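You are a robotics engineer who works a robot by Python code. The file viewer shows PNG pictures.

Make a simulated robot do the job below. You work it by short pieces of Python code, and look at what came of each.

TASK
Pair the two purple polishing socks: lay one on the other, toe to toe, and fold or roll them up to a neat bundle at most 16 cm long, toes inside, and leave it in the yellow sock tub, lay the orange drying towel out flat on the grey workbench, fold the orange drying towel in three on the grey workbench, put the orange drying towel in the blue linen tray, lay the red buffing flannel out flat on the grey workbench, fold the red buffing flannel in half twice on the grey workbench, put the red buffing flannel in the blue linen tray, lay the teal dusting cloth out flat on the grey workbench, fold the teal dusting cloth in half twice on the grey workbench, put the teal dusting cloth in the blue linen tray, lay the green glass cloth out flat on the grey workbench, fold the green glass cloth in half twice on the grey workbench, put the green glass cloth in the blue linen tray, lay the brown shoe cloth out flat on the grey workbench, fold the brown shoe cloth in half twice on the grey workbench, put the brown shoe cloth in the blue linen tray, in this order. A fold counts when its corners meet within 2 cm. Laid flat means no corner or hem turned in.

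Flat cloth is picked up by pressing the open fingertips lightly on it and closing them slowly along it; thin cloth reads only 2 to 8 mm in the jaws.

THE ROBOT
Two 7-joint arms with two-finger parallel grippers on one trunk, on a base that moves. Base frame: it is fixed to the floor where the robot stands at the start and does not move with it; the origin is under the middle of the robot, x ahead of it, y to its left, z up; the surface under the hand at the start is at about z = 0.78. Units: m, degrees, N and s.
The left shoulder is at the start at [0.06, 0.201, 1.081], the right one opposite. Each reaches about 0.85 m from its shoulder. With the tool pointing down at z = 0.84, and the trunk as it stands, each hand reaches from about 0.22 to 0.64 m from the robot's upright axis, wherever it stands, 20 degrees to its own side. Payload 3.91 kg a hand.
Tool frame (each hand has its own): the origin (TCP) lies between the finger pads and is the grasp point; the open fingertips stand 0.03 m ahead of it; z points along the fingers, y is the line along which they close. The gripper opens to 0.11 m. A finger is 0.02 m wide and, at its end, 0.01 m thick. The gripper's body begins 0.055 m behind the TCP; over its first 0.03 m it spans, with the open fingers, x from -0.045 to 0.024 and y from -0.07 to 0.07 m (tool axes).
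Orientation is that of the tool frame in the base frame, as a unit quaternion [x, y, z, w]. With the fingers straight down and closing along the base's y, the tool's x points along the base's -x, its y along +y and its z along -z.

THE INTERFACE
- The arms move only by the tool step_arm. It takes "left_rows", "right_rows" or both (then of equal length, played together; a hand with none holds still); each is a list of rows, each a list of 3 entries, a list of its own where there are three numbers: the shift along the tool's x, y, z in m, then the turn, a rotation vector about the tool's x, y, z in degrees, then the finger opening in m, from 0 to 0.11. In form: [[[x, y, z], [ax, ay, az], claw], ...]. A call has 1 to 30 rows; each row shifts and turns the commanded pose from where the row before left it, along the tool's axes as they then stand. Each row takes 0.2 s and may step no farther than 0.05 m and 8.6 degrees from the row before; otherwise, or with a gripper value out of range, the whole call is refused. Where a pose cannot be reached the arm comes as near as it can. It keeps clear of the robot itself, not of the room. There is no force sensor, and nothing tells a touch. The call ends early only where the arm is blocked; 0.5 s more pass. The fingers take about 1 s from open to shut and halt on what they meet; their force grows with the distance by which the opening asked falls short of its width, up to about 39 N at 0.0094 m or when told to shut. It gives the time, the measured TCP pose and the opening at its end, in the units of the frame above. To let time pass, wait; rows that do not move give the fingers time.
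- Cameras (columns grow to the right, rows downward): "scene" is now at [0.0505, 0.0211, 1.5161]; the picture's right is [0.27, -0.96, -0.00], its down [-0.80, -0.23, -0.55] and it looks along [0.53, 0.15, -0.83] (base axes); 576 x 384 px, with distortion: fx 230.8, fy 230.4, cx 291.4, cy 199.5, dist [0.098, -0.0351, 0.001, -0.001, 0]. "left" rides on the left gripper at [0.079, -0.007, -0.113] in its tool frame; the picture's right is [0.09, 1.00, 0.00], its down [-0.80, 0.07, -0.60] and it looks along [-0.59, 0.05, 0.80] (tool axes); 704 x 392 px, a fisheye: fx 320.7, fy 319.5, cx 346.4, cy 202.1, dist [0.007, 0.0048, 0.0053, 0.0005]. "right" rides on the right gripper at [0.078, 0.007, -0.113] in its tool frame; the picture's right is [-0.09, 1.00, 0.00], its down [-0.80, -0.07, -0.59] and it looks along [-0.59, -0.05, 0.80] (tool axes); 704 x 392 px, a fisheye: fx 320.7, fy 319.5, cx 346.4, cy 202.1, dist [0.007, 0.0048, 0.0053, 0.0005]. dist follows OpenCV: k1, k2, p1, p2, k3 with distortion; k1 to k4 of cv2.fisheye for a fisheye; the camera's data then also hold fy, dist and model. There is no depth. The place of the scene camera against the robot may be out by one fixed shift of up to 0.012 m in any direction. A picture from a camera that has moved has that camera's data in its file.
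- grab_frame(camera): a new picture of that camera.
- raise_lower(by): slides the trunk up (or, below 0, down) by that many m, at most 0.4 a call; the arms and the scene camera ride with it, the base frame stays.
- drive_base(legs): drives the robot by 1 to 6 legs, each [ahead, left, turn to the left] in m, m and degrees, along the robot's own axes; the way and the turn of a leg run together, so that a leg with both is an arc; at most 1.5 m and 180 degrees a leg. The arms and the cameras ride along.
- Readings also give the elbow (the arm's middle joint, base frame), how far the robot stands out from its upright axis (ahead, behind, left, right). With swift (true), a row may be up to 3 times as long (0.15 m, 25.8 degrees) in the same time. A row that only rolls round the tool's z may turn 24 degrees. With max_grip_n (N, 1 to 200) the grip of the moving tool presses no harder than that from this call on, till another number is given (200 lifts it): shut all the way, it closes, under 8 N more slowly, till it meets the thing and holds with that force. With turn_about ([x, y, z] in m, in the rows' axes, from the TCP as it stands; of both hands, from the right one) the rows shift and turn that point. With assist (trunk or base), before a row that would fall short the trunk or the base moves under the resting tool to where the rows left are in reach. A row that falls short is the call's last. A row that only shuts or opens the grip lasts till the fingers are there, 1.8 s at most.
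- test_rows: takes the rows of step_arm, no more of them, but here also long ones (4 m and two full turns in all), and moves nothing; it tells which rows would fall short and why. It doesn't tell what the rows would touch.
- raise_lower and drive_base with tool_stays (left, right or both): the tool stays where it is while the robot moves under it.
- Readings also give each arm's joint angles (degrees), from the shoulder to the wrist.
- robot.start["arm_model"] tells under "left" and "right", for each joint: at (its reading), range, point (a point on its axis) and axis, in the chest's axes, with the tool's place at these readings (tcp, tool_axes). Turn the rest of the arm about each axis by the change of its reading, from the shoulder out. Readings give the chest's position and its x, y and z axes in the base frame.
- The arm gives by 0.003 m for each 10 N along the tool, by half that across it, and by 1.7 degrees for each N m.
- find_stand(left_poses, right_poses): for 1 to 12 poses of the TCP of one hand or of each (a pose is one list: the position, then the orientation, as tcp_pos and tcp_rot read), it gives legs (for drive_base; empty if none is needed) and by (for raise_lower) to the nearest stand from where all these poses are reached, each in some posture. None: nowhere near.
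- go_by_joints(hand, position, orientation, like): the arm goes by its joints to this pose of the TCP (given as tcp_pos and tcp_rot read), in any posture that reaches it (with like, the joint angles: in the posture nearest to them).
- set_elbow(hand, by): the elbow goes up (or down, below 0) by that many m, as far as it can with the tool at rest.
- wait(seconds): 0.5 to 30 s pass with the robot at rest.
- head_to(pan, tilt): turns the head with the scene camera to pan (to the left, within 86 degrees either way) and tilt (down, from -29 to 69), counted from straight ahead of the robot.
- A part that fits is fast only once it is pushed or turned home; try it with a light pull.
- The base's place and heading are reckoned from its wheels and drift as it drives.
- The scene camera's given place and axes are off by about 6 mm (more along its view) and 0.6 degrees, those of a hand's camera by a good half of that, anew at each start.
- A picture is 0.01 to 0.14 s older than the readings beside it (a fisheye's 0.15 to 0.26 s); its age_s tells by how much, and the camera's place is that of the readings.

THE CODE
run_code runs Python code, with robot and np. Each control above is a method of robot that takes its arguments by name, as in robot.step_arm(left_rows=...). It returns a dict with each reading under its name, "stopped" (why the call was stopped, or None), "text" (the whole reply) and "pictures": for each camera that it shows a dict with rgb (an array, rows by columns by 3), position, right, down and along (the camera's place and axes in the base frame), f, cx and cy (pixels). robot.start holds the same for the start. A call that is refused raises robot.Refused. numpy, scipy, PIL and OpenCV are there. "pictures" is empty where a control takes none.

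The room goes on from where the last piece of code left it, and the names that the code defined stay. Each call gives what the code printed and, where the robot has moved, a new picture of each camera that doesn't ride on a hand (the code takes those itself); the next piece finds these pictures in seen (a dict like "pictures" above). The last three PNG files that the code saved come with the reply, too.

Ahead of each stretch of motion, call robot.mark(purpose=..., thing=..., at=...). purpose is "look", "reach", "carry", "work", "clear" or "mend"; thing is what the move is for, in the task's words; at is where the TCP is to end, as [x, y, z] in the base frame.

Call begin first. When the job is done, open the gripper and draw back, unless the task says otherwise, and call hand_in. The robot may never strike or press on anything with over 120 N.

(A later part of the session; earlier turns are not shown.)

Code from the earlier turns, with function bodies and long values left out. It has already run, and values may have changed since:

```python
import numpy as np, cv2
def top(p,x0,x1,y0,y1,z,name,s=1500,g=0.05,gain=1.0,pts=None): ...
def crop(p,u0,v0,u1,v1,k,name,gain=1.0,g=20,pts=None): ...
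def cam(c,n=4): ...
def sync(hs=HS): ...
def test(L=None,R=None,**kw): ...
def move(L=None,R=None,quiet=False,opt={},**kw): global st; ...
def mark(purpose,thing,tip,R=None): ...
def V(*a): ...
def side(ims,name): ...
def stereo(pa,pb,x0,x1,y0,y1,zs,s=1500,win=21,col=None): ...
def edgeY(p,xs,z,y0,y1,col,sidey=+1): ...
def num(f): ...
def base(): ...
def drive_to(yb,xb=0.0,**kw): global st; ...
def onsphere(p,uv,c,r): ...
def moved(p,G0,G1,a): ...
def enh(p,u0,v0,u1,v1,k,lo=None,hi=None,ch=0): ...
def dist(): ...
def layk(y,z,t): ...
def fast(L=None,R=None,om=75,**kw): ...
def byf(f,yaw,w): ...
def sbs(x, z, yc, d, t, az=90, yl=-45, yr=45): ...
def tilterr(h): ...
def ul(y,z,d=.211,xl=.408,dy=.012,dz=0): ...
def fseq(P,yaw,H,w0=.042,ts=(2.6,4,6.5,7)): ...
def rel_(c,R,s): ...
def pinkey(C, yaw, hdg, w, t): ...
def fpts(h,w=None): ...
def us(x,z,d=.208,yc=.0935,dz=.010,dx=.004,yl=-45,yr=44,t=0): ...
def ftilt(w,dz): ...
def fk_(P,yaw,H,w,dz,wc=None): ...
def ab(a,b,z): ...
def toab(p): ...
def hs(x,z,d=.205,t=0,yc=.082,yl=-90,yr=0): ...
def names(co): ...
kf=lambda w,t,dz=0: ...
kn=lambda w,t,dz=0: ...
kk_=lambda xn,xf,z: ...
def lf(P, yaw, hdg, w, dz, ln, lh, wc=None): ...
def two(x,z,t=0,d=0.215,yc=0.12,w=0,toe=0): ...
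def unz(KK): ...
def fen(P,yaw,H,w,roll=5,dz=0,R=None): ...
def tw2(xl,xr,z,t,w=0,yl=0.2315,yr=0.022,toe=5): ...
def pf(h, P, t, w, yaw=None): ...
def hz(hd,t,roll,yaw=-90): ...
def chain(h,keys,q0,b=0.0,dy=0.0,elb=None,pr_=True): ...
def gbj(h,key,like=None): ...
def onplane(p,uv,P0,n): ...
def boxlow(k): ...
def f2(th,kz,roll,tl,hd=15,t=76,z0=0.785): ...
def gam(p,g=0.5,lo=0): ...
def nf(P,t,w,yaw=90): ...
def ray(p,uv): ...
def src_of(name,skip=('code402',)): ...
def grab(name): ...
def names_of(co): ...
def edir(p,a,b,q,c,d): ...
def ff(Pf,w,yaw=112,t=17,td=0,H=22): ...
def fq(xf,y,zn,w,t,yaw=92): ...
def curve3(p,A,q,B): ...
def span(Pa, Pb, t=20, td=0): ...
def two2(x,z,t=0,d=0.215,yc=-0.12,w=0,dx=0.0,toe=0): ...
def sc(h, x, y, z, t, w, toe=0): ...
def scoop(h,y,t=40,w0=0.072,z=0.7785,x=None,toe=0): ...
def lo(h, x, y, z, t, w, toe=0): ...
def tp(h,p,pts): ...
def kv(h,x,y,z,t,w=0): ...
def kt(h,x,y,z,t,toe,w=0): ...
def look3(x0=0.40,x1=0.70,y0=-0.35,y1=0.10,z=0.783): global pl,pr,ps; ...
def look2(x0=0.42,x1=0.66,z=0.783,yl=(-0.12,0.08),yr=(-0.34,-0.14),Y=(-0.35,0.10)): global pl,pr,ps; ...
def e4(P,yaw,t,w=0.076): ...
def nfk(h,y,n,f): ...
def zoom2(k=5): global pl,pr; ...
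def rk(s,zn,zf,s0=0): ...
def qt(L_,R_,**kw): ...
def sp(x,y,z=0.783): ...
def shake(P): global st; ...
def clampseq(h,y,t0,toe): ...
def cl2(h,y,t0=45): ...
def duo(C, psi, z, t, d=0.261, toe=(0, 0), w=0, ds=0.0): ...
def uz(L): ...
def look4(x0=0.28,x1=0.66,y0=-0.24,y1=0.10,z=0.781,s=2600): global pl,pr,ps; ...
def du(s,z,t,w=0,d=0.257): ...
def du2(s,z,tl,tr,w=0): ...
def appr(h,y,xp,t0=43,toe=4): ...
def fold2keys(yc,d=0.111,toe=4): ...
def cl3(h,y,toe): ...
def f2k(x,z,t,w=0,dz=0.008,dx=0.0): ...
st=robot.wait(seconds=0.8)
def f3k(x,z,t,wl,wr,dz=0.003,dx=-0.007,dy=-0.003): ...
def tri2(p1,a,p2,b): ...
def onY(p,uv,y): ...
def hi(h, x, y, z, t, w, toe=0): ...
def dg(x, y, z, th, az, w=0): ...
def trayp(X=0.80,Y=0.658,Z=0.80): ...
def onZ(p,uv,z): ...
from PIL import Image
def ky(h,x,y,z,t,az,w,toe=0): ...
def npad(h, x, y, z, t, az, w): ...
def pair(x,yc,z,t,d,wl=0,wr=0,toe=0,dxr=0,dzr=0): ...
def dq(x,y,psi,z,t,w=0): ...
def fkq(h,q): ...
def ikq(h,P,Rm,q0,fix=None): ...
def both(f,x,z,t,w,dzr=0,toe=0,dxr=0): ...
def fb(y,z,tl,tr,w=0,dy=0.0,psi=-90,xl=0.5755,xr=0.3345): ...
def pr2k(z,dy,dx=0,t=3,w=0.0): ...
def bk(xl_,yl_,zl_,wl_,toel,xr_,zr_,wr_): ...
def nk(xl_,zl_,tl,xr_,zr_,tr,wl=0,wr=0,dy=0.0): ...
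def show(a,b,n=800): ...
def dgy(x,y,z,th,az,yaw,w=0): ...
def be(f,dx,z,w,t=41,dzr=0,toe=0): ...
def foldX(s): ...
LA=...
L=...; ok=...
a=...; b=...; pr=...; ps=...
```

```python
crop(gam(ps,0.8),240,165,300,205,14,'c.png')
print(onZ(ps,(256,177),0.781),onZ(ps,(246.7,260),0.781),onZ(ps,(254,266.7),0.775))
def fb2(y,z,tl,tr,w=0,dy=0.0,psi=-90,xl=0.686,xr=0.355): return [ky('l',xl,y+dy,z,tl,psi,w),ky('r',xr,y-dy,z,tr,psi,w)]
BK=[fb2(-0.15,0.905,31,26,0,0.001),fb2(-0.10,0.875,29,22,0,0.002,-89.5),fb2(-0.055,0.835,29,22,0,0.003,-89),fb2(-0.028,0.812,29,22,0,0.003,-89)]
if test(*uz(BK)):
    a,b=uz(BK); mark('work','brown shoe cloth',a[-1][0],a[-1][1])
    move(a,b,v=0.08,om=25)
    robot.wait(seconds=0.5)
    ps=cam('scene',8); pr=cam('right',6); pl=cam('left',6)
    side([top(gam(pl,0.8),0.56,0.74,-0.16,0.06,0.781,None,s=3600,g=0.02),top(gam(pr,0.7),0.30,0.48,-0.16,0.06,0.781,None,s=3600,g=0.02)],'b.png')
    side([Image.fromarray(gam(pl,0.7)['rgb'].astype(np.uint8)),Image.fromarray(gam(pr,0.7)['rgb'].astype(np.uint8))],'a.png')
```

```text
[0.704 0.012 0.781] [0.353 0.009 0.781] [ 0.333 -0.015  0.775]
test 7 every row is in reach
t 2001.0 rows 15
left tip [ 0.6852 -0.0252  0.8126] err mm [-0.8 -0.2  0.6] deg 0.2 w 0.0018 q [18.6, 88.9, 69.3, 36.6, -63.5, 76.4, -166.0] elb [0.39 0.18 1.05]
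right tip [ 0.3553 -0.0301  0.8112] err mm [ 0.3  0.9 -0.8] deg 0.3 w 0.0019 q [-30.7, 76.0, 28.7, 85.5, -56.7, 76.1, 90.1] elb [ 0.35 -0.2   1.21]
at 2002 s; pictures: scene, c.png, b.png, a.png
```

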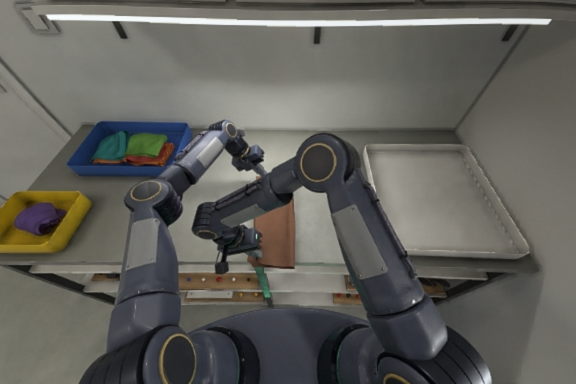

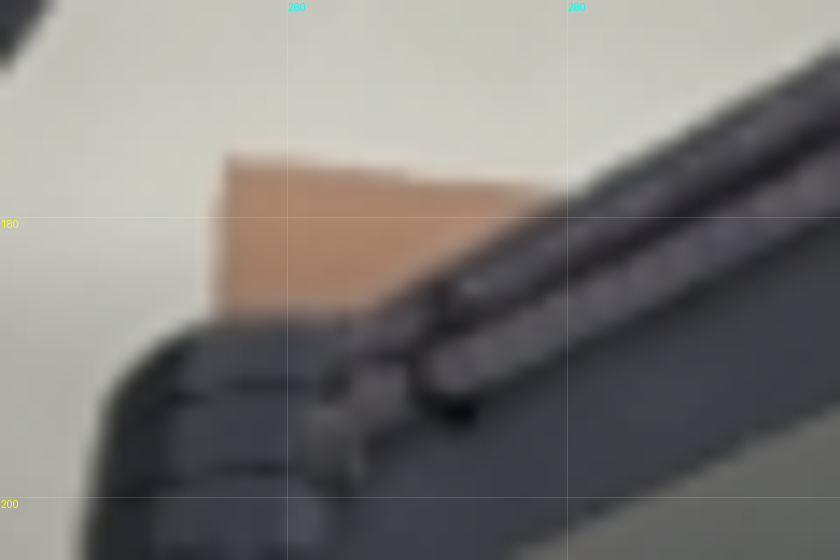

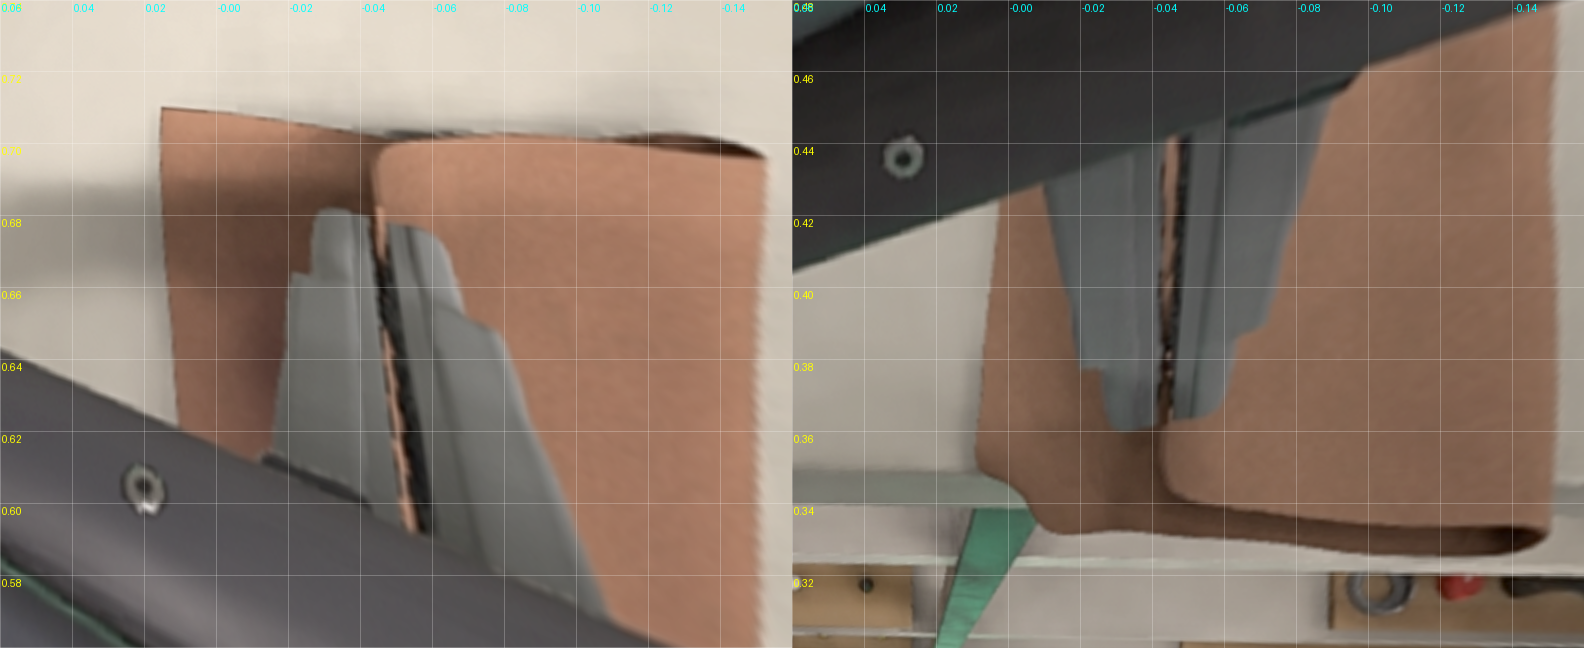

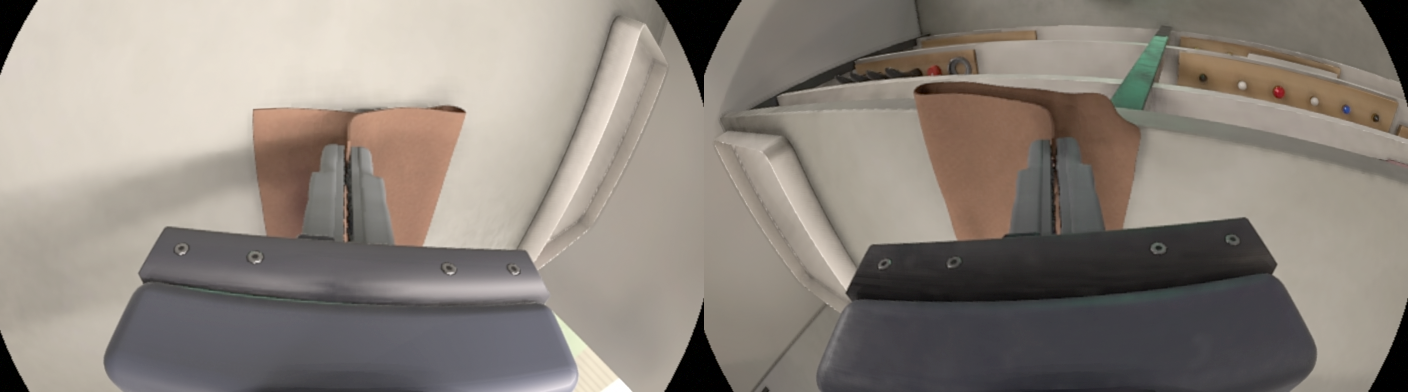

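```python
B2=[fb2(-0.006,0.799,30,25,0,0.003,-89)]
PO=[fb2(-0.003,0.7985,30,25,0.010,0.003,-89),fb2(0.018,0.797,30,25,0.012,0.003,-89),fb2(0.04,0.797,30,25,0.014,0.003,-89)]
LF=[fb2(0.048,0.825,29,22,0.025,0.003,-89),fb2(0.035,0.865,26,18,0.04,0.003,-87,xl=0.68,xr=0.356)]
if test(*uz(B2+PO+LF)):
    a,b=uz(B2); move(a,b,v=0.05)
    a,b=uz(LF); mark('clear','brown shoe cloth',a[-1][0],a[-1][1])
    move(*uz(PO),v=0.04,quiet=True); move(a,b,v=0.10)
    robot.wait(seconds=0.5)
    ps=cam('scene',8); pr=cam('right',6); pl=cam('left',6)
    side([top(gam(pl,0.8),0.56,0.74,-0.16,0.06,0.783,None,s=3600,g=0.02),top(gam(pr,0.7),0.30,0.48,-0.16,0.06,0.783,None,s=3600,g=0.02)],'b.png')
    side([crop(gam(pl,0.8),280,50,500,230,3.5,None,g=20),crop(gam(pr,0.7),200,50,420,230,3.5,None,g=20)],'a.png')
```

```text
test 8 left hand would fall short: row 5 (row 5: the arm would meet the other arm; short by 0.01 m and 0.0 degrees; another posture of the arm reaches the last pose; with assist the robot looks for a place from which the rows are in reach)
right hand would fall short: row 4, 5 (row 4: the arm would meet the other arm; short by 0.015 m and 0.0 degrees; the last pose is in reach with the trunk moved by -0.15 m; with assist the robot looks for a place from which the rows are in reach)
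at 2002 s; pictures: scene
```

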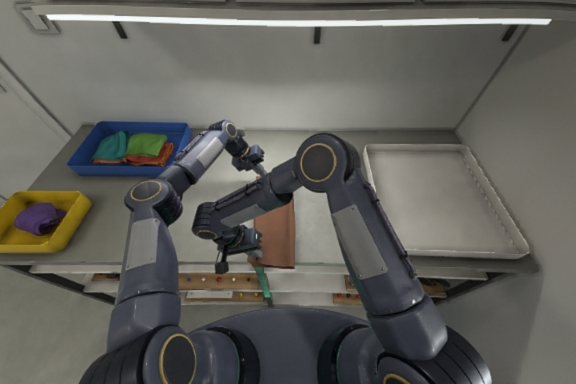

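```python
ok=False
for t1,t2,t3 in ((22,17,12),(20,13,8),(16,10,4)):
    B2=[fb2(-0.006,0.799,30,t1,0,0.003,-89)]
    PO=[fb2(-0.003,0.7985,30,t1,0.010,0.003,-89),fb2(0.018,0.797,30,t2,0.012,0.003,-89),fb2(0.038,0.797,30,t3,0.014,0.003,-89)]
    LF=[fb2(0.045,0.825,29,t3-3,0.025,0.003,-89),fb2(0.03,0.865,26,t3-3,0.04,0.003,-87,xl=0.68,xr=0.356)]
    ok,tx=qt(*uz(B2+PO+LF)); print(t1,ok,tx[:120])
    if ok: break
if ok:
    a,b=uz(B2); move(a,b,v=0.05)
    a,b=uz(LF); mark('clear','brown shoe cloth',a[-1][0],a[-1][1])
    move(*uz(PO),v=0.04,quiet=True); move(a,b,v=0.10)
    robot.wait(seconds=0.5)
    ps=cam('scene',8); pr=cam('right',6); pl=cam('left',6)
    side([top(gam(pl,0.8),0.56,0.74,-0.16,0.06,0.783,None,s=3600,g=0.02),top(gam(pr,0.7),0.30,0.48,-0.16,0.06,0.783,None,s=3600,g=0.02)],'b.png')
    side([crop(gam(pl,0.8),280,50,500,230,3.5,None,g=20),crop(gam(pr,0.7),200,50,420,230,3.5,None,g=20)],'a.png')
```

```text
22 True test 8 every row is in reach

t 2003.3 rows 4
left tip [ 0.6867 -0.0036  0.8004] err mm [ 0.7 -0.6  1.4] deg 0.2 w 0.0018 q [20.6, 89.5, 69.3, 35.3, -62.7, 76.5, -169.5] elb [0.38 0.19 1.04]
right tip [ 0.3557 -0.0094  0.7981] err mm [ 0.7 -0.4 -0.9] deg 0.3 w 0.0019 q [-33.0, 79.6, 28.3, 80.3, -56.3, 76.7, 89.4] elb [ 0.35 -0.18  1.2 ]
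t 2007.0 rows 5
left tip [0.6782 0.0314 0.8658] err mm [-1.8 -1.6  0.8] deg 0.4 w 0.0398 q [25.0, 91.3, 97.5, 43.3, -91.1, 91.1, -159.8] elb [0.37 0.21 1.03]
right tip [0.3557 0.0266 0.8643] err mm [-0.3 -0.4 -0.7] deg 0.2 w 0.04 q [-29.2, 70.9, 36.3, 84.9, -56.0, 72.1, 87.4] elb [ 0.35 -0.22  1.24]
at 2007 s; pictures: scene, b.png, a.png
```

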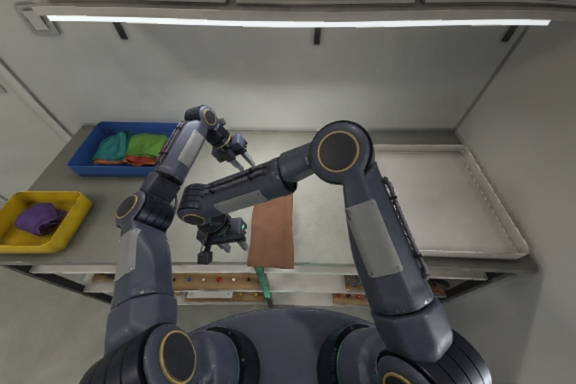

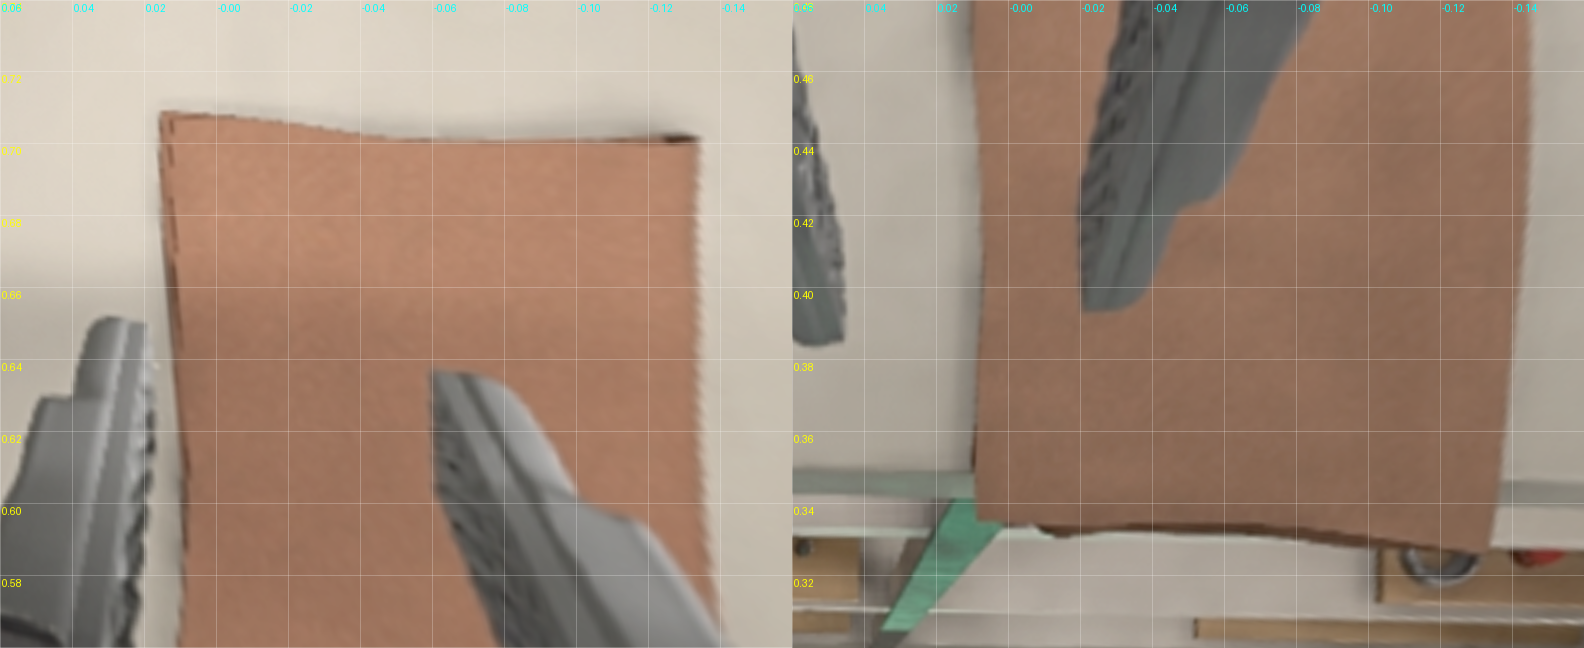

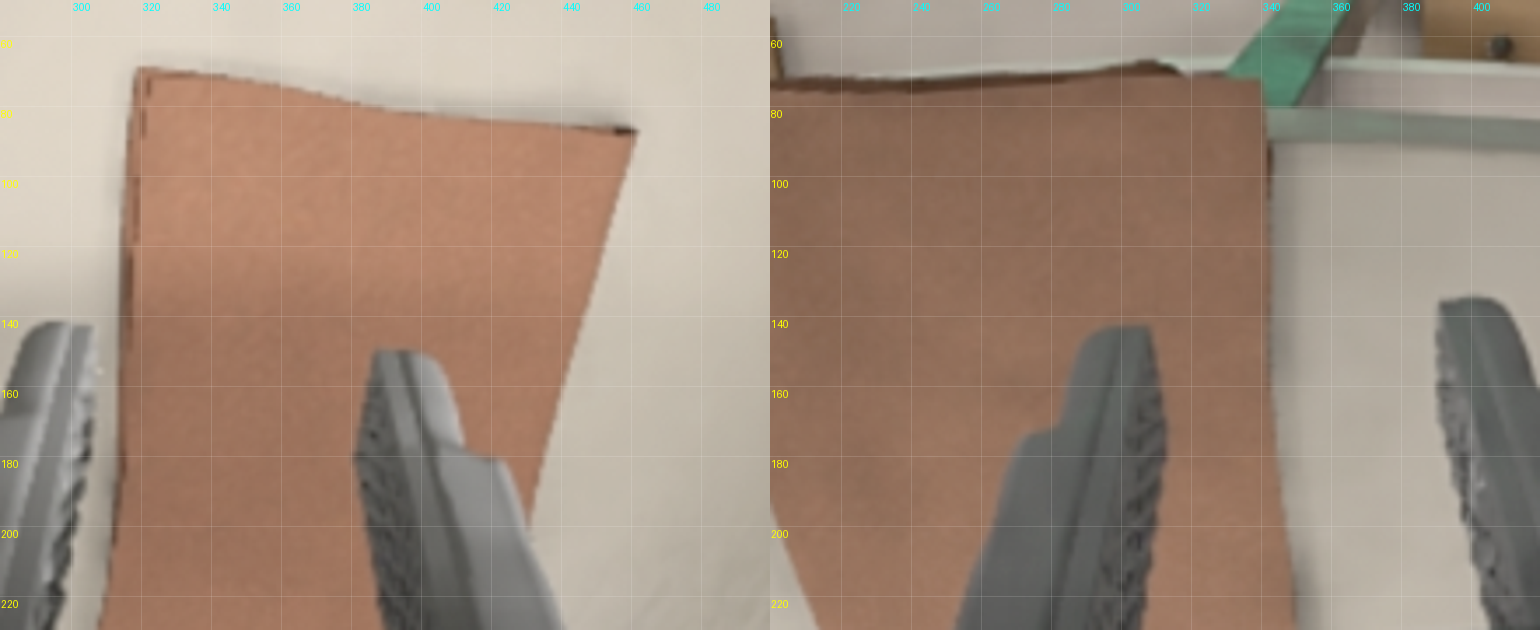

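```python
yl,yr=-0.011,-0.117
KR=[ky('r',0.395,-0.04,0.89,10,-55,0.06,2),ky('r',0.435,-0.11,0.895,15,-20,0.08,4),kt('r',0.45,yr,0.87,24,6,0.09)]
KL=[ky('l',0.62,0.04,0.89,22,-55,0.06,2),ky('l',0.53,0.025,0.895,20,-20,0.08,4),kt('l',0.45,yl,0.87,24,6,0.09)]
if test(KL,KR):
    mark('reach','brown shoe cloth',V(0.35,yl,0.87),KL[-1][1])
    move(KL,KR,v=0.16,om=45)
    drive_to(-0.1297,xb=-0.093); sync()
    robot.wait(seconds=0.5)
    ps=cam('scene',8); pr=cam('right',6); pl=cam('left',6)
    side([top(gam(pl,0.8),0.30,0.48,-0.16,0.06,0.783,None,s=3600,g=0.02),top(gam(pr,0.7),0.30,0.48,-0.16,0.06,0.783,None,s=3600,g=0.02)],'b.png')
    side([crop(gam(pl,0.8),250,50,470,230,3.5,None,g=20),crop(gam(pr,0.7),230,50,450,230,3.5,None,g=20)],'a.png')
```

```text
test 15 every row is in reach
t 2010.7 rows 14
left tip [ 0.4512 -0.0122  0.8703] err mm [ 1.2 -1.2  0.3] deg 0.3 w 0.09 q [46.0, 90.8, 86.3, 126.9, -118.8, 95.7, -16.3] elb [0.3  0.3  0.99]
right tip [ 0.4482 -0.1183  0.8701] err mm [-1.8 -1.3  0.1] deg 0.3 w 0.0903 q [0.0, 53.3, 38.9, 118.1, -97.6, 51.2, 16.7] elb [ 0.35 -0.39  1.27]
stopped None t 2011.9 base [-0.0958 -0.1313  0.9   ]
left tip [ 0.3474 -0.0153  0.8699] err mm [ 1.1 -1.2  0.3] deg 0.3 w 0.09 q [45.9, 90.9, 86.3, 126.5, -118.6, 95.6, -16.6] elb [0.19 0.31 0.99]
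right tip [ 0.3461 -0.1181  0.869 ] err mm [-1.8 -1.3  0.1] deg 0.3 w 0.0903 q [0.0, 53.5, 38.8, 117.8, -97.4, 51.2, 16.5] elb [ 0.24 -0.39  1.27]
at 2012 s; pictures: scene, b.png, a.png
```

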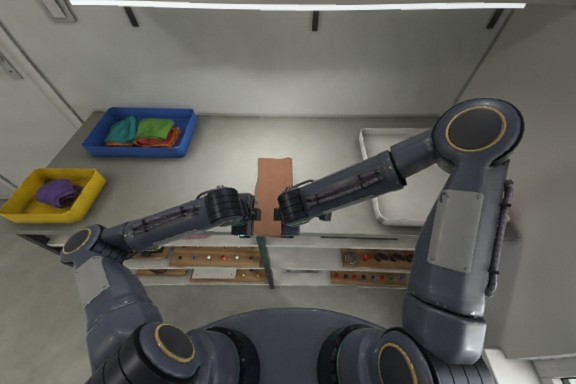

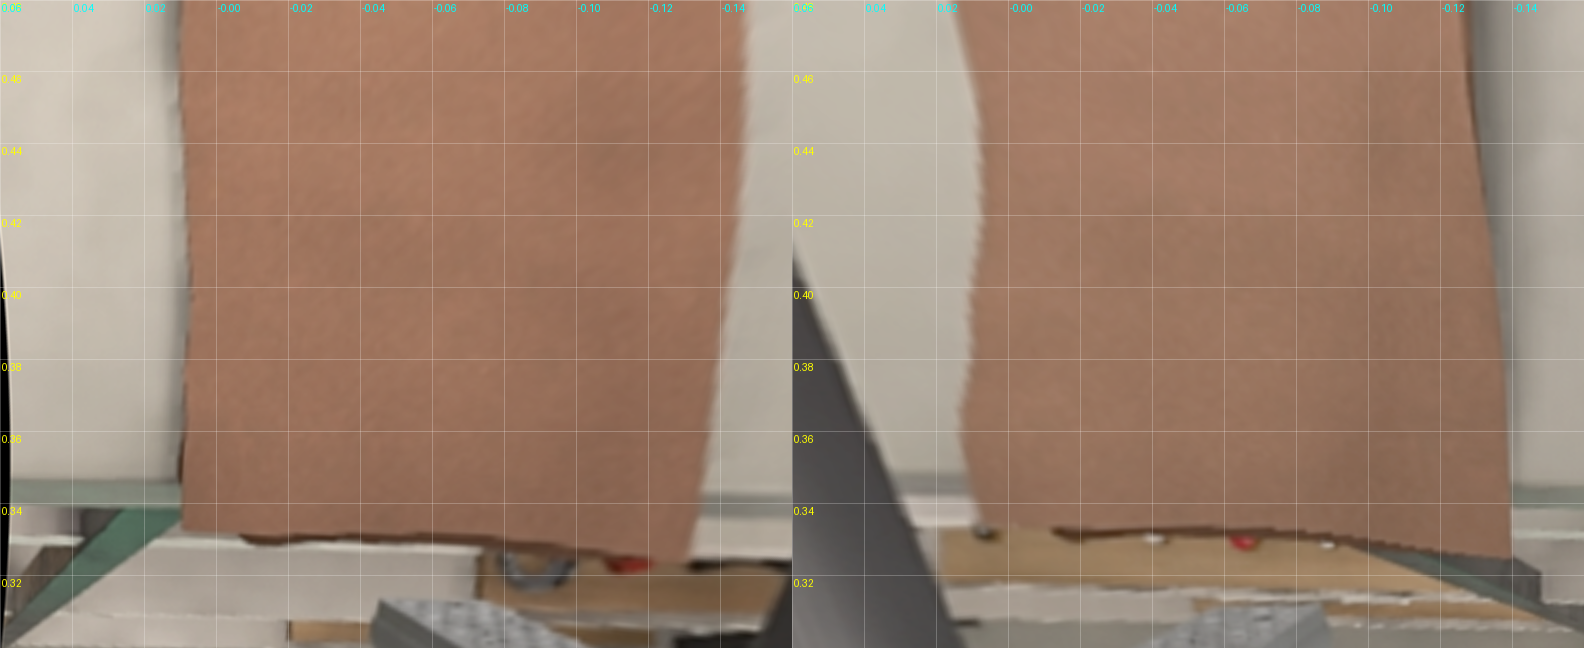

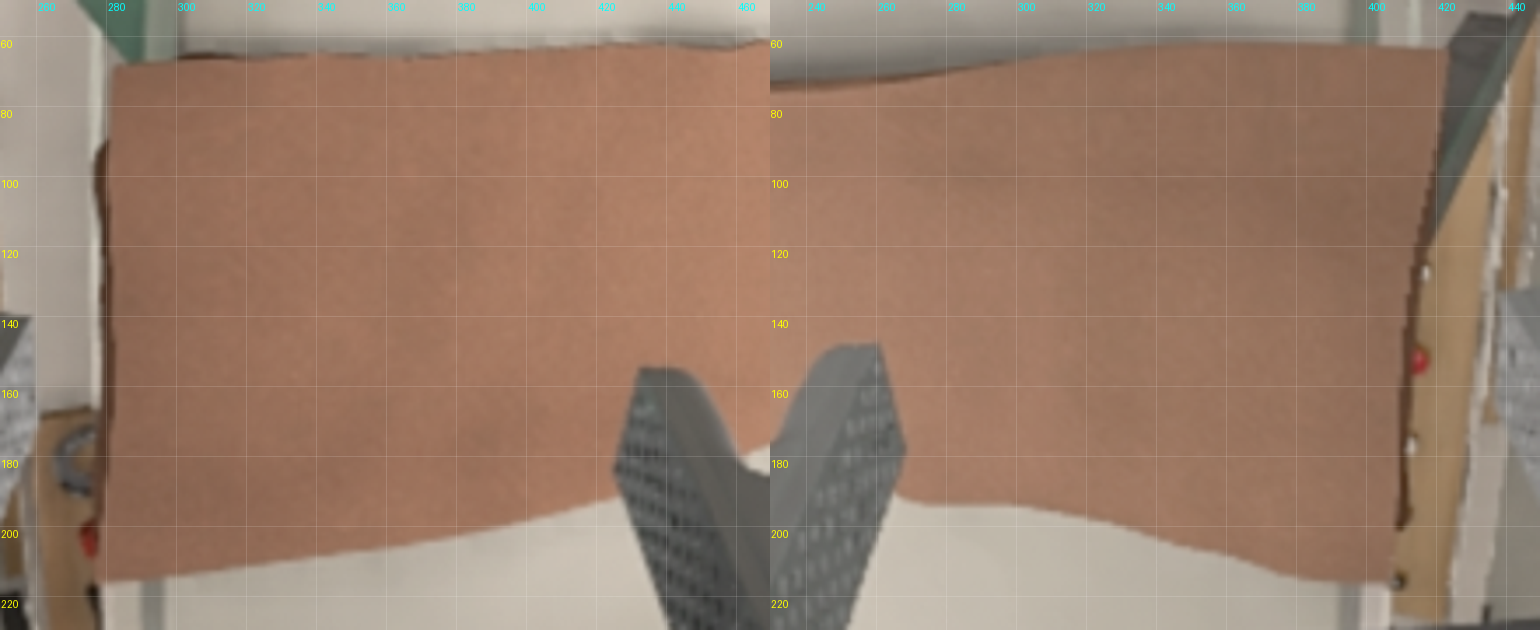

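```python
t=41; yl,yr=-0.011,-0.118; eL,eR=0.3465,0.345
def b2(f,dxl,dxr,z,w,t=41,toe=6,dzr=0): return [f('l',eL+dxl,yl,z,t,w,toe),f('r',eR+dxr,yr,z+dzr,t,w,toe)]
A=[b2(hi,0.028,0.026,0.835,0.09,35),b2(hi,0.028,0.024,0.797,0.09)]
B=[b2(hi,0.028,0.024,0.781,0.09)]
C=[b2(hi,0.014,0.015,0.781,0.09)]
D=[b2(lo,-0.052,-0.052,0.738,0.09)]
if test(*uz(A+B+C+D)):
    a,b=uz(B); mark('reach','brown shoe cloth',a[-1][0],a[-1][1])
    move(*uz(A),v=0.10,quiet=True); move(*uz(B),v=0.03)
    a,b=uz(C); mark('work','brown shoe cloth',a[-1][0],a[-1][1])
    move(*uz(C),v=0.03,quiet=True); move(*uz(D),v=0.05)
    robot.wait(seconds=0.5)
    pl=cam('left',8); pr=cam('right',8)
    side([crop(gam(pl,0.7),240,60,420,250,4,None,g=20),crop(gam(pr,0.6),280,60,460,250,4,None,g=20)],'b.png')
```

```text
test 7 every row is in reach
t 2015.6 rows 4
left tip [ 0.3386 -0.0091  0.7539] err mm [-2.   1.9  2.4] deg 0.3 w 0.0903 q [49.8, 89.5, 46.9, 130.6, -163.9, 74.5, 6.8] elb [0.17 0.32 0.99]
right tip [ 0.3323 -0.1184  0.7525] err mm [-2.7 -0.4  1. ] deg 0.1 w 0.0903 q [-3.6, 78.1, 23.9, 121.8, -145.2, 70.2, 53.3] elb [ 0.3  -0.33  1.15]
t 2018.1 rows 3
left tip [ 0.327  -0.0093  0.7696] err mm [-1.5  1.7  2.1] deg 0.1 w 0.0903 q [33.0, 74.4, 33.6, 133.9, -161.6, 69.9, 30.7] elb [0.23 0.28 1.1 ]
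right tip [ 0.326  -0.1184  0.7674] err mm [-1.  -0.4 -0.1] deg 0.2 w 0.09 q [-4.3, 76.4, 25.1, 124.0, -143.4, 71.3, 53.5] elb [ 0.29 -0.33  1.16]
at 2019 s; pictures: scene, b.png
```

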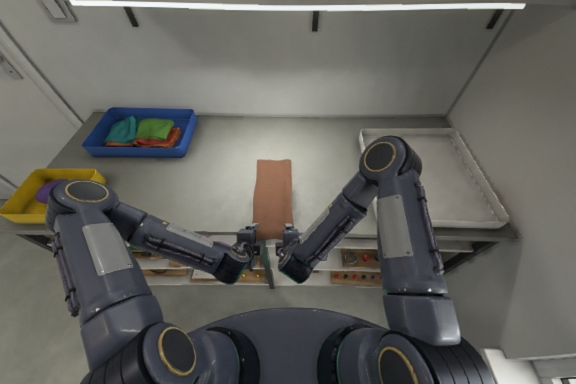

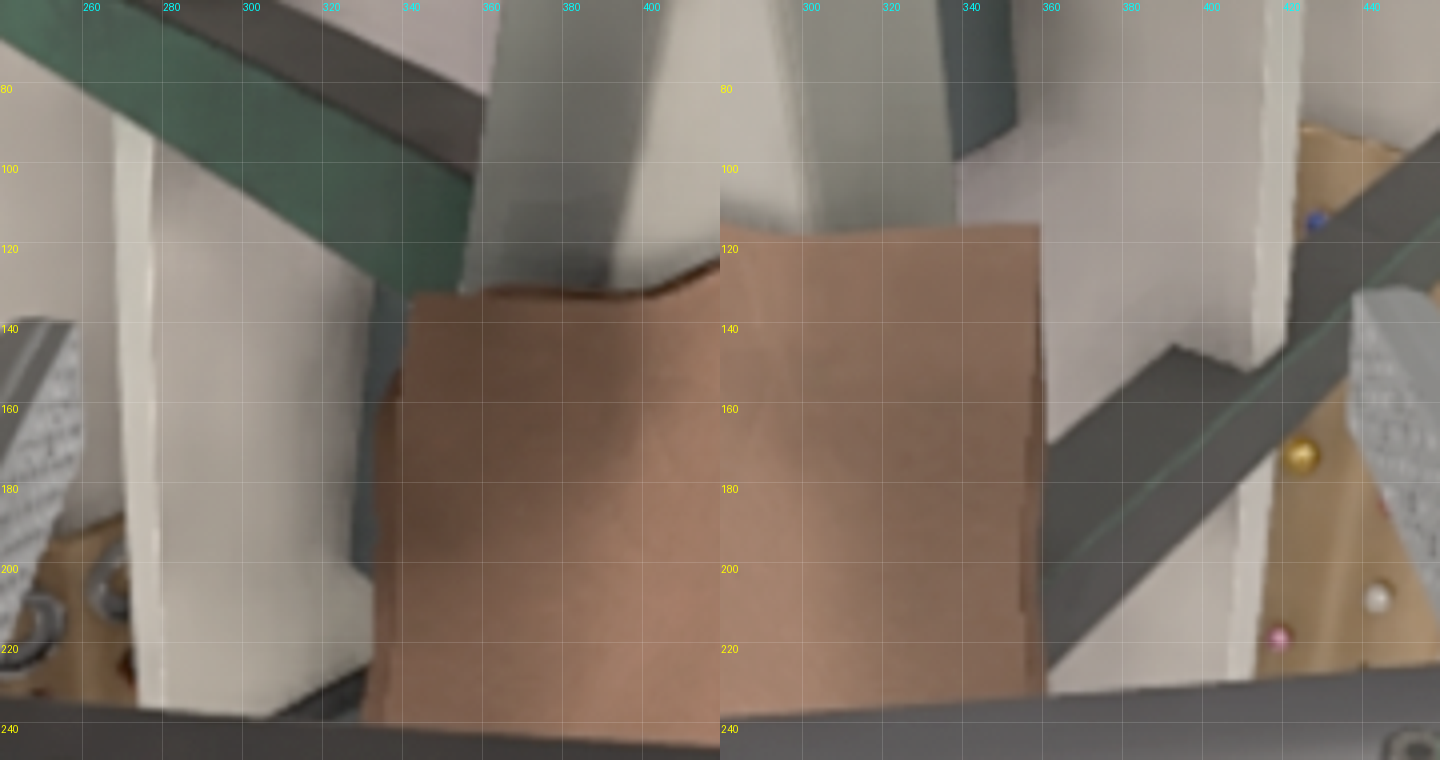

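```python
yi=-0.037
def b3(dx,z,wl,wr,yl_=yi,toel=12): return [lo('l',eL+dx,yl_,z,t,wl,toel),lo('r',eR+dx,yr,z,t,wr,6)]
E=[b3(-0.03,0.736,0.088,0.088,-0.03,10),b3(-0.012,0.741,0.083,0.083),b3(-0.011,0.755,0.066,0.066),b3(-0.0125,0.766,0.05,0.05),b3(-0.012,0.777,0.036,0.036),b3(-0.009,0.788,0.022,0.02)]
F=[b3(-0.009,0.790,0.02,0.008),b3(-0.008,0.792,0.018,0.0)]
if test(*uz(E+F)):
    a,b=uz(F); mark('reach','brown shoe cloth',a[-1][0],a[-1][1])
    move(*uz(E),v=0.045,quiet=True); move(*uz(F),v=0.02)
    robot.wait(seconds=0.5)
    pl=cam('left',8); pr=cam('right',8)
    side([crop(gam(pl,0.7),270,60,420,250,5,None,g=20),crop(gam(pr,0.6),280,60,430,250,5,None,g=20)],'b.png')
```

```text
test 10 every row is in reach
t 2023.1 rows 4
left tip [ 0.3432 -0.035   0.798 ] err mm [-2.1  2.   0.1] deg 0.4 w 0.0188 q [31.9, 69.2, 38.2, 132.9, -157.2, 61.0, 29.4] elb [0.23 0.27 1.13]
right tip [ 0.3357 -0.119   0.7924] err mm [-1.3 -1.   0.4] deg 0.3 w 0.0029 q [-4.7, 71.9, 26.6, 124.8, -140.1, 68.9, 51.5] elb [ 0.29 -0.34  1.19]
at 2024 s; pictures: scene, b.png
```

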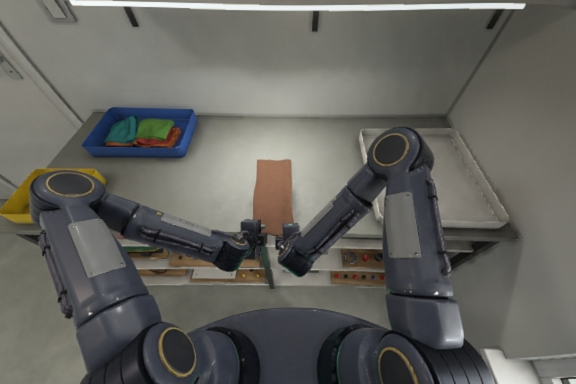

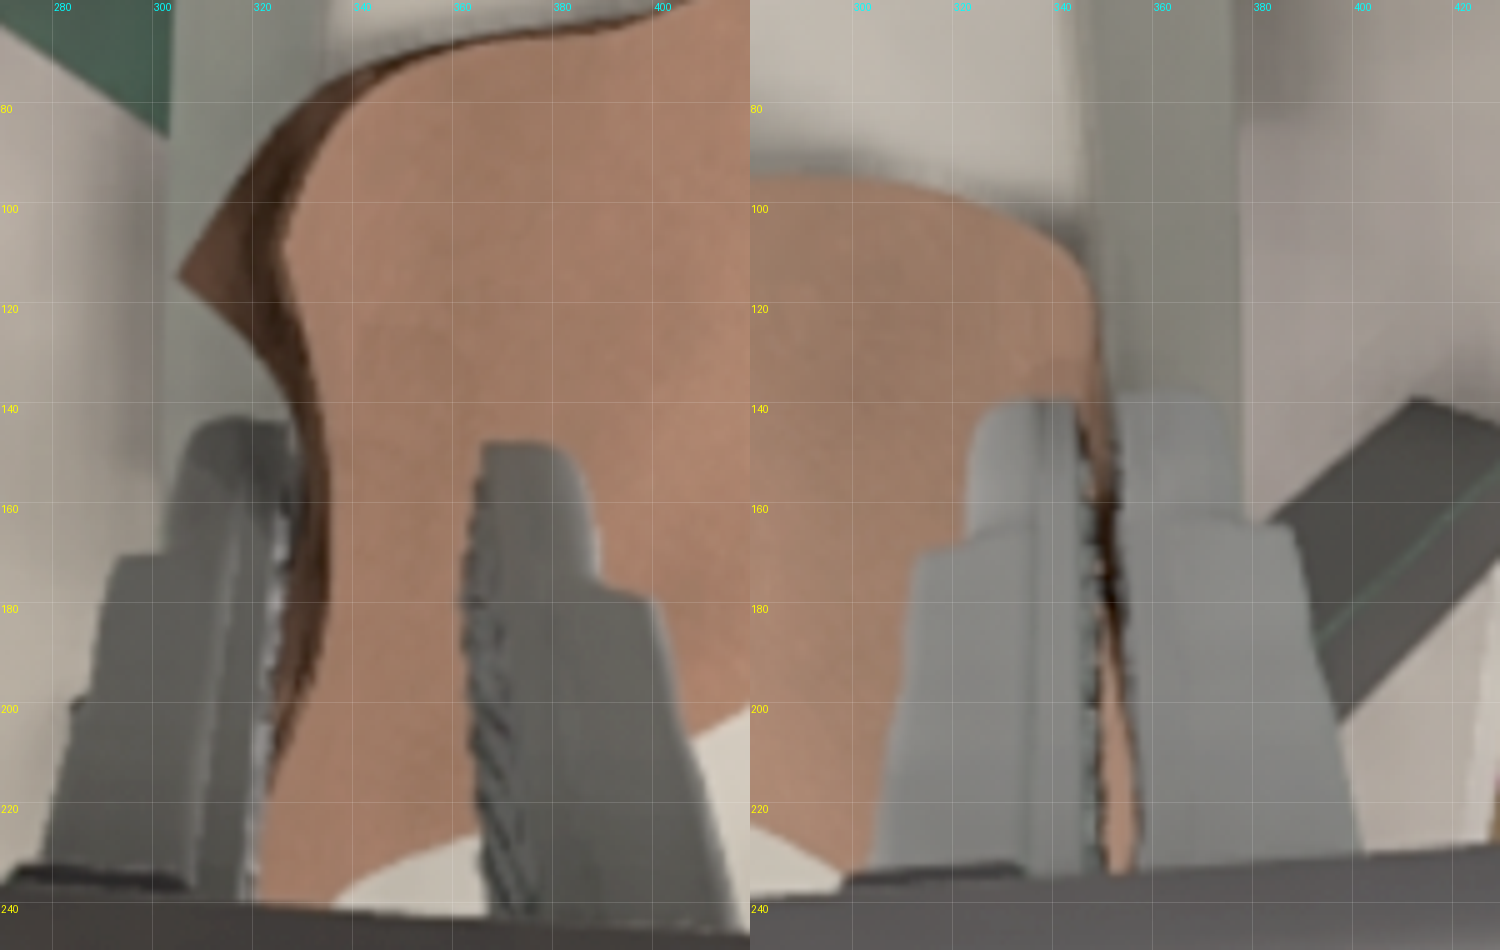

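```python
S=[lo('l',eL-0.008,-0.030,0.789,t,0.010,11),lo('l',eL-0.007,-0.004,0.790,t,0.009,6)]
if test(S,None):
    mark('work','brown shoe cloth',S[-1][0],S[-1][1])
    move(S,None,v=0.025)
    robot.wait(seconds=0.5)
    pl=cam('left',8)
    crop(gam(pl,0.7),270,80,420,250,6,'b.png',g=20)
```

```text
test 4 every row is in reach
t 2025.7 rows 9
left tip [ 0.3417 -0.0021  0.793 ] err mm [-1.2  1.9  0. ] deg 0.2 w 0.0092 q [32.6, 68.1, 36.2, 133.9, -156.2, 65.2, 29.6] elb [0.22 0.28 1.14]
at 2026 s; pictures: scene, b.png
```

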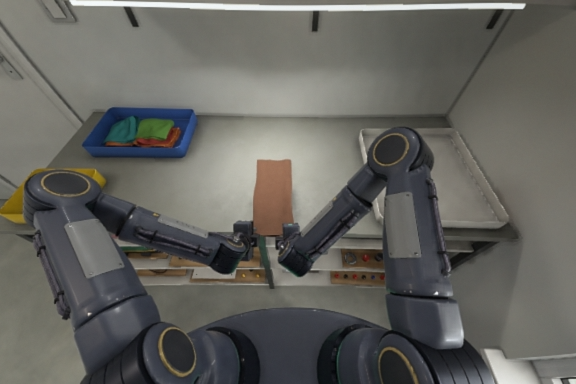

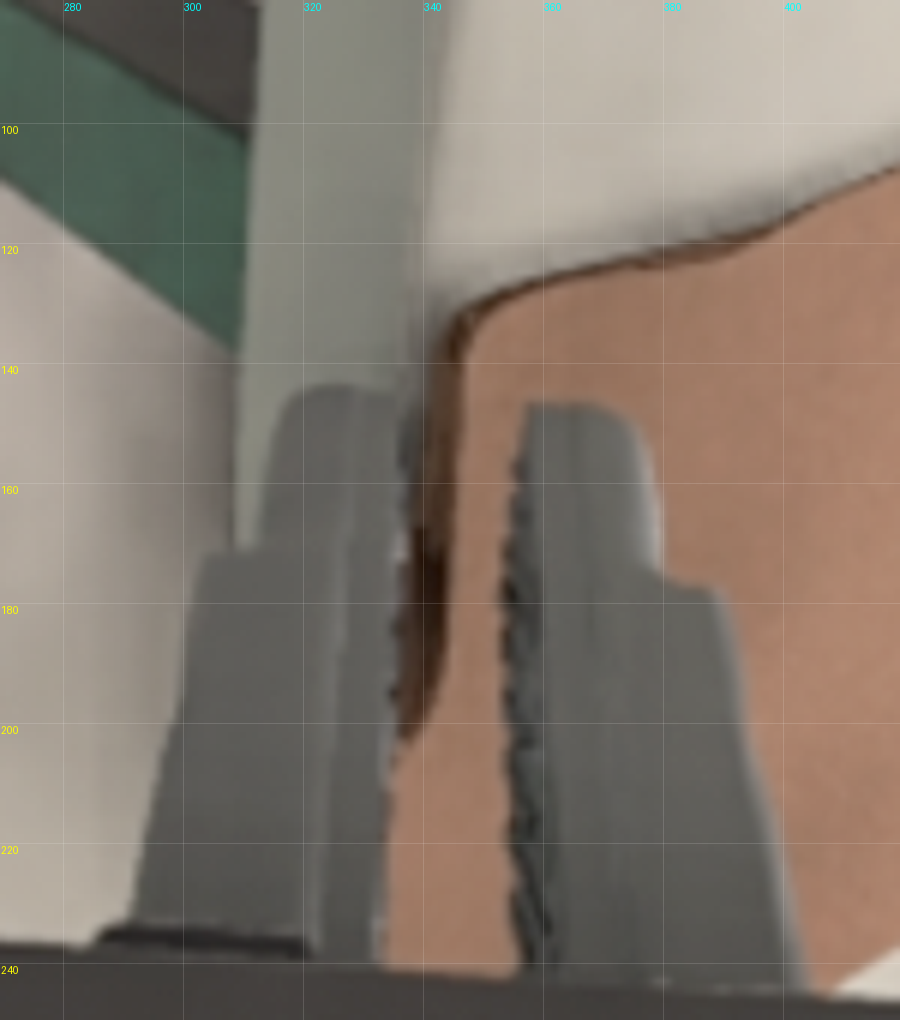

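```python
move([lo('l',eL-0.006,-0.004,0.792,t,0.0,6)],None,v=0.02)
yl,yr=-0.005,-0.118
U1=[nk(0.338,0.83,36,0.335,0.83,36),nk(0.34,0.90,26,0.338,0.90,26),nk(0.348,0.98,12,0.346,0.98,12)]
if st['left_width']>0.001 and test(*uz(U1)):
    a,b=uz(U1); mark('work','brown shoe cloth',a[-1][0],a[-1][1])
    move(a,b,v=0.10,om=25)
    robot.wait(seconds=0.5)
    look4(0.30,0.66,-0.19,0.07,z=0.782,s=2800)
```

```text
t 2032.0 rows 3
left tip [ 0.3392 -0.0029  0.7929] err mm [-1.3  1.1  0.9] deg 0.2 w 0.0035 q [32.7, 68.3, 36.1, 134.3, -156.8, 65.7, 29.9] elb [0.22 0.28 1.14]
test 6 every row is in reach
t 2034.8 rows 11
left tip [ 0.3474 -0.0033  0.9808] err mm [-0.6  1.7  0.8] deg 0.2 w 0.0035 q [29.6, 33.6, 60.4, 112.6, -57.2, 58.9, -33.3] elb [0.12 0.26 1.31]
right tip [ 0.3447 -0.1187  0.981 ] err mm [-1.3 -0.7  1. ] deg 0.2 w 0.0025 q [4.1, 43.1, 52.0, 105.0, -60.8, 62.9, -14.9] elb [ 0.2  -0.43  1.31]
at 2035 s; pictures: scene, a.png, b.png, c.png
```

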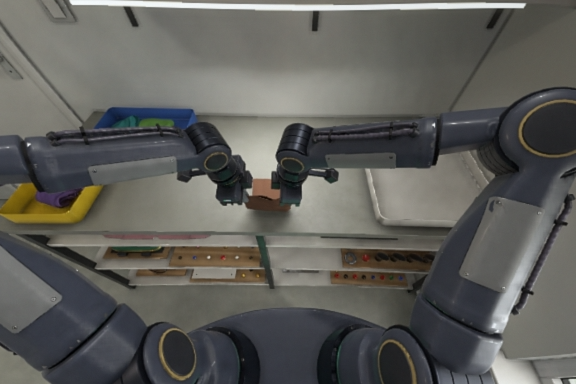

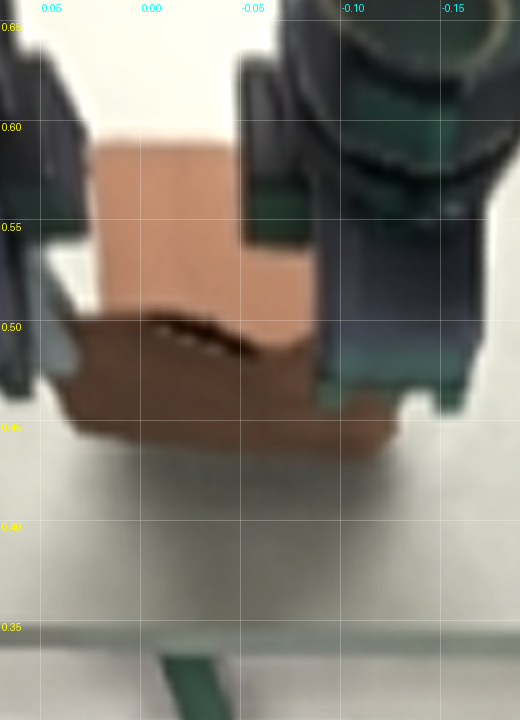

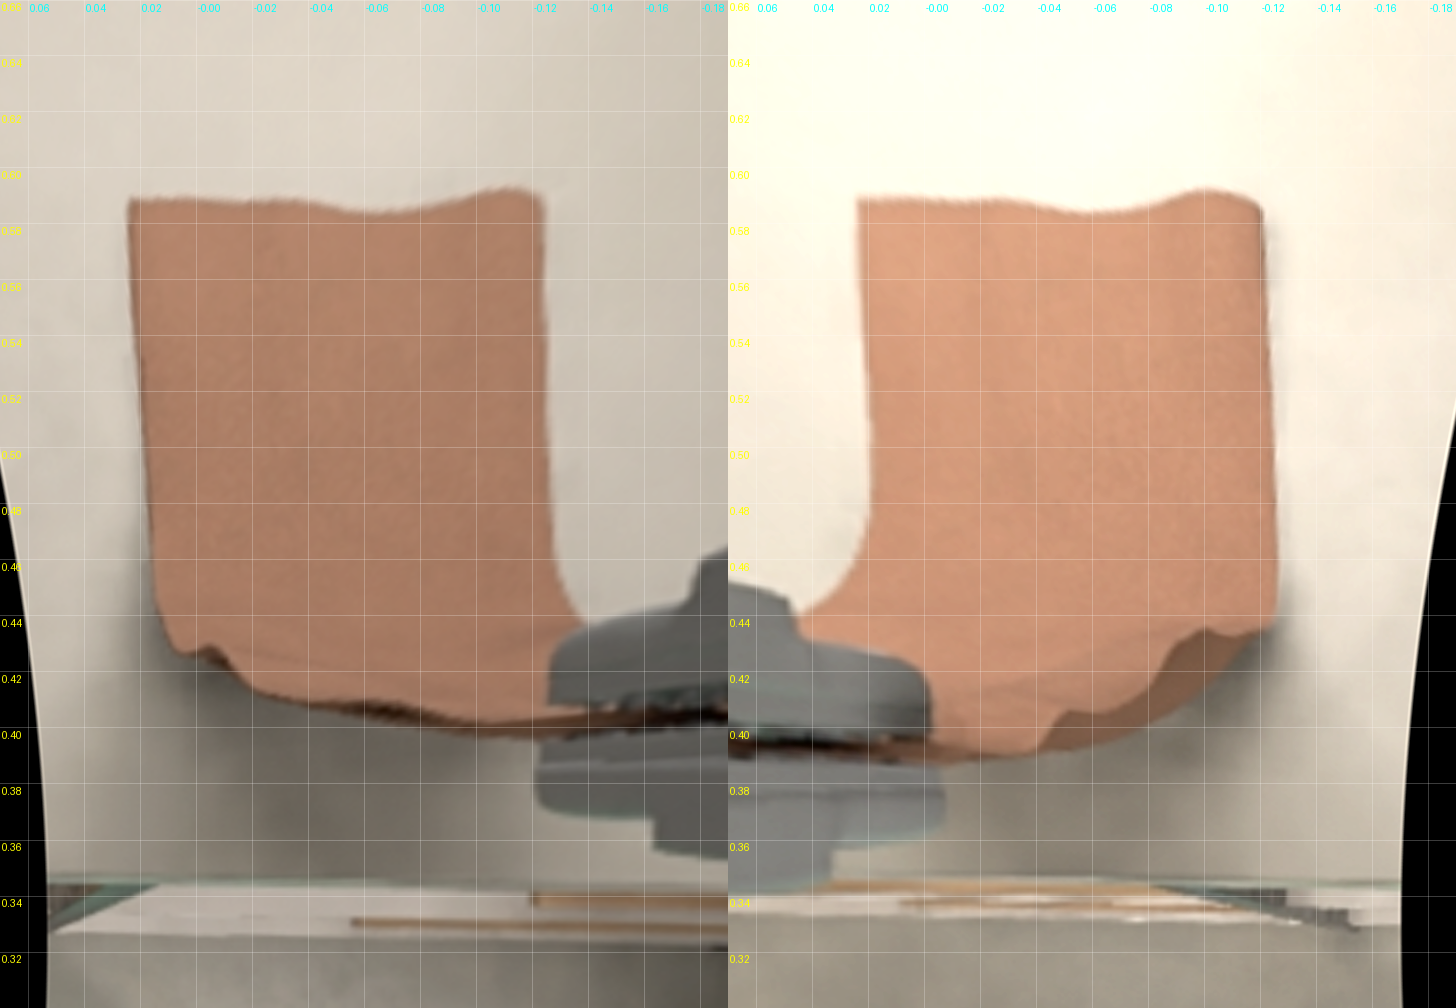

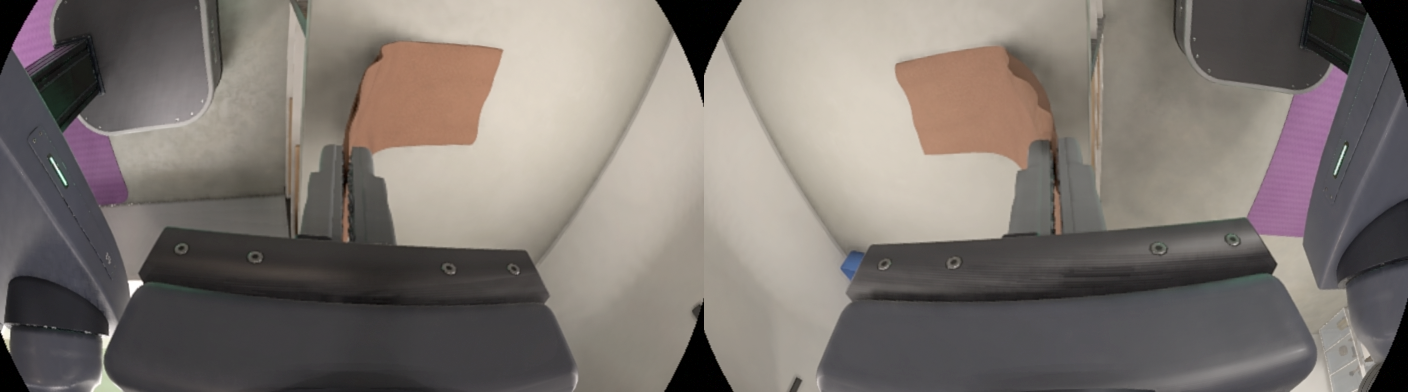

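```python
U0=[nk(0.343,1.0,10,0.341,1.0,10)]
ok=False
for tl,tr in ((-16,-4),(-12,-1),(-9,2),(-6,4)):
    U2=[nk(0.375,0.975,2,0.375,0.975,3,dy=0.004),nk(0.435,0.928,tl*0.5,0.436,0.93,tr*0.5,dy=0.009),nk(0.488,0.872,tl*0.9,0.489,0.875,tr,dy=0.013),nk(0.525,0.828,tl,0.526,0.832,tr,dy=0.0145)]
    U2b=[nk(0.548,0.803,tl,0.55,0.806,tr,dy=0.0145)]
    U3=[nk(0.55,0.803,tl,0.552,0.806,tr,.014,.016,0.0145),nk(0.57,0.801,tl+4,0.57,0.804,tr+4,.016,.018,0.0145),nk(0.592,0.801,tl+11,0.592,0.804,tr+10,.018,.02,0.0145)]
    ok,tx=qt(*uz(U0+U2+U2b+U3)); print(tl,tr,ok,tx[:140])
    if ok: break
if ok:
    a,b=uz(U2); mark('work','brown shoe cloth',a[-1][0],a[-1][1])
    move(*uz(U0),v=0.07,quiet=True); move(a,b,v=0.11,om=25)
    robot.wait(seconds=0.5)
    look4(0.34,0.64,-0.18,0.08,z=0.782,s=3000)
```

```text
-16 -4 False test 13 left hand would fall short: row 11 (row 11: joint 4 at its end (1 is at the shoulder); short by 0.014 m and 2.0 degrees; another pos
-12 -1 True test 13 every row is in reach

t 2039.6 rows 13
left tip [0.5233 0.0128 0.8274] err mm [-1.7  3.3 -0.6] deg 0.3 w 0.0035 q [10.4, 78.7, 44.0, 41.9, -55.2, 86.9, -67.5] elb [0.29 0.16 1.12]
right tip [ 0.5242 -0.1027  0.8309] err mm [-1.8  0.8 -1.1] deg 0.3 w 0.0025 q [-1.7, 79.9, 42.4, 49.3, -59.1, 73.2, -48.4] elb [ 0.3  -0.34  1.14]
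at 2040 s; pictures: scene, a.png, b.png, c.png
```

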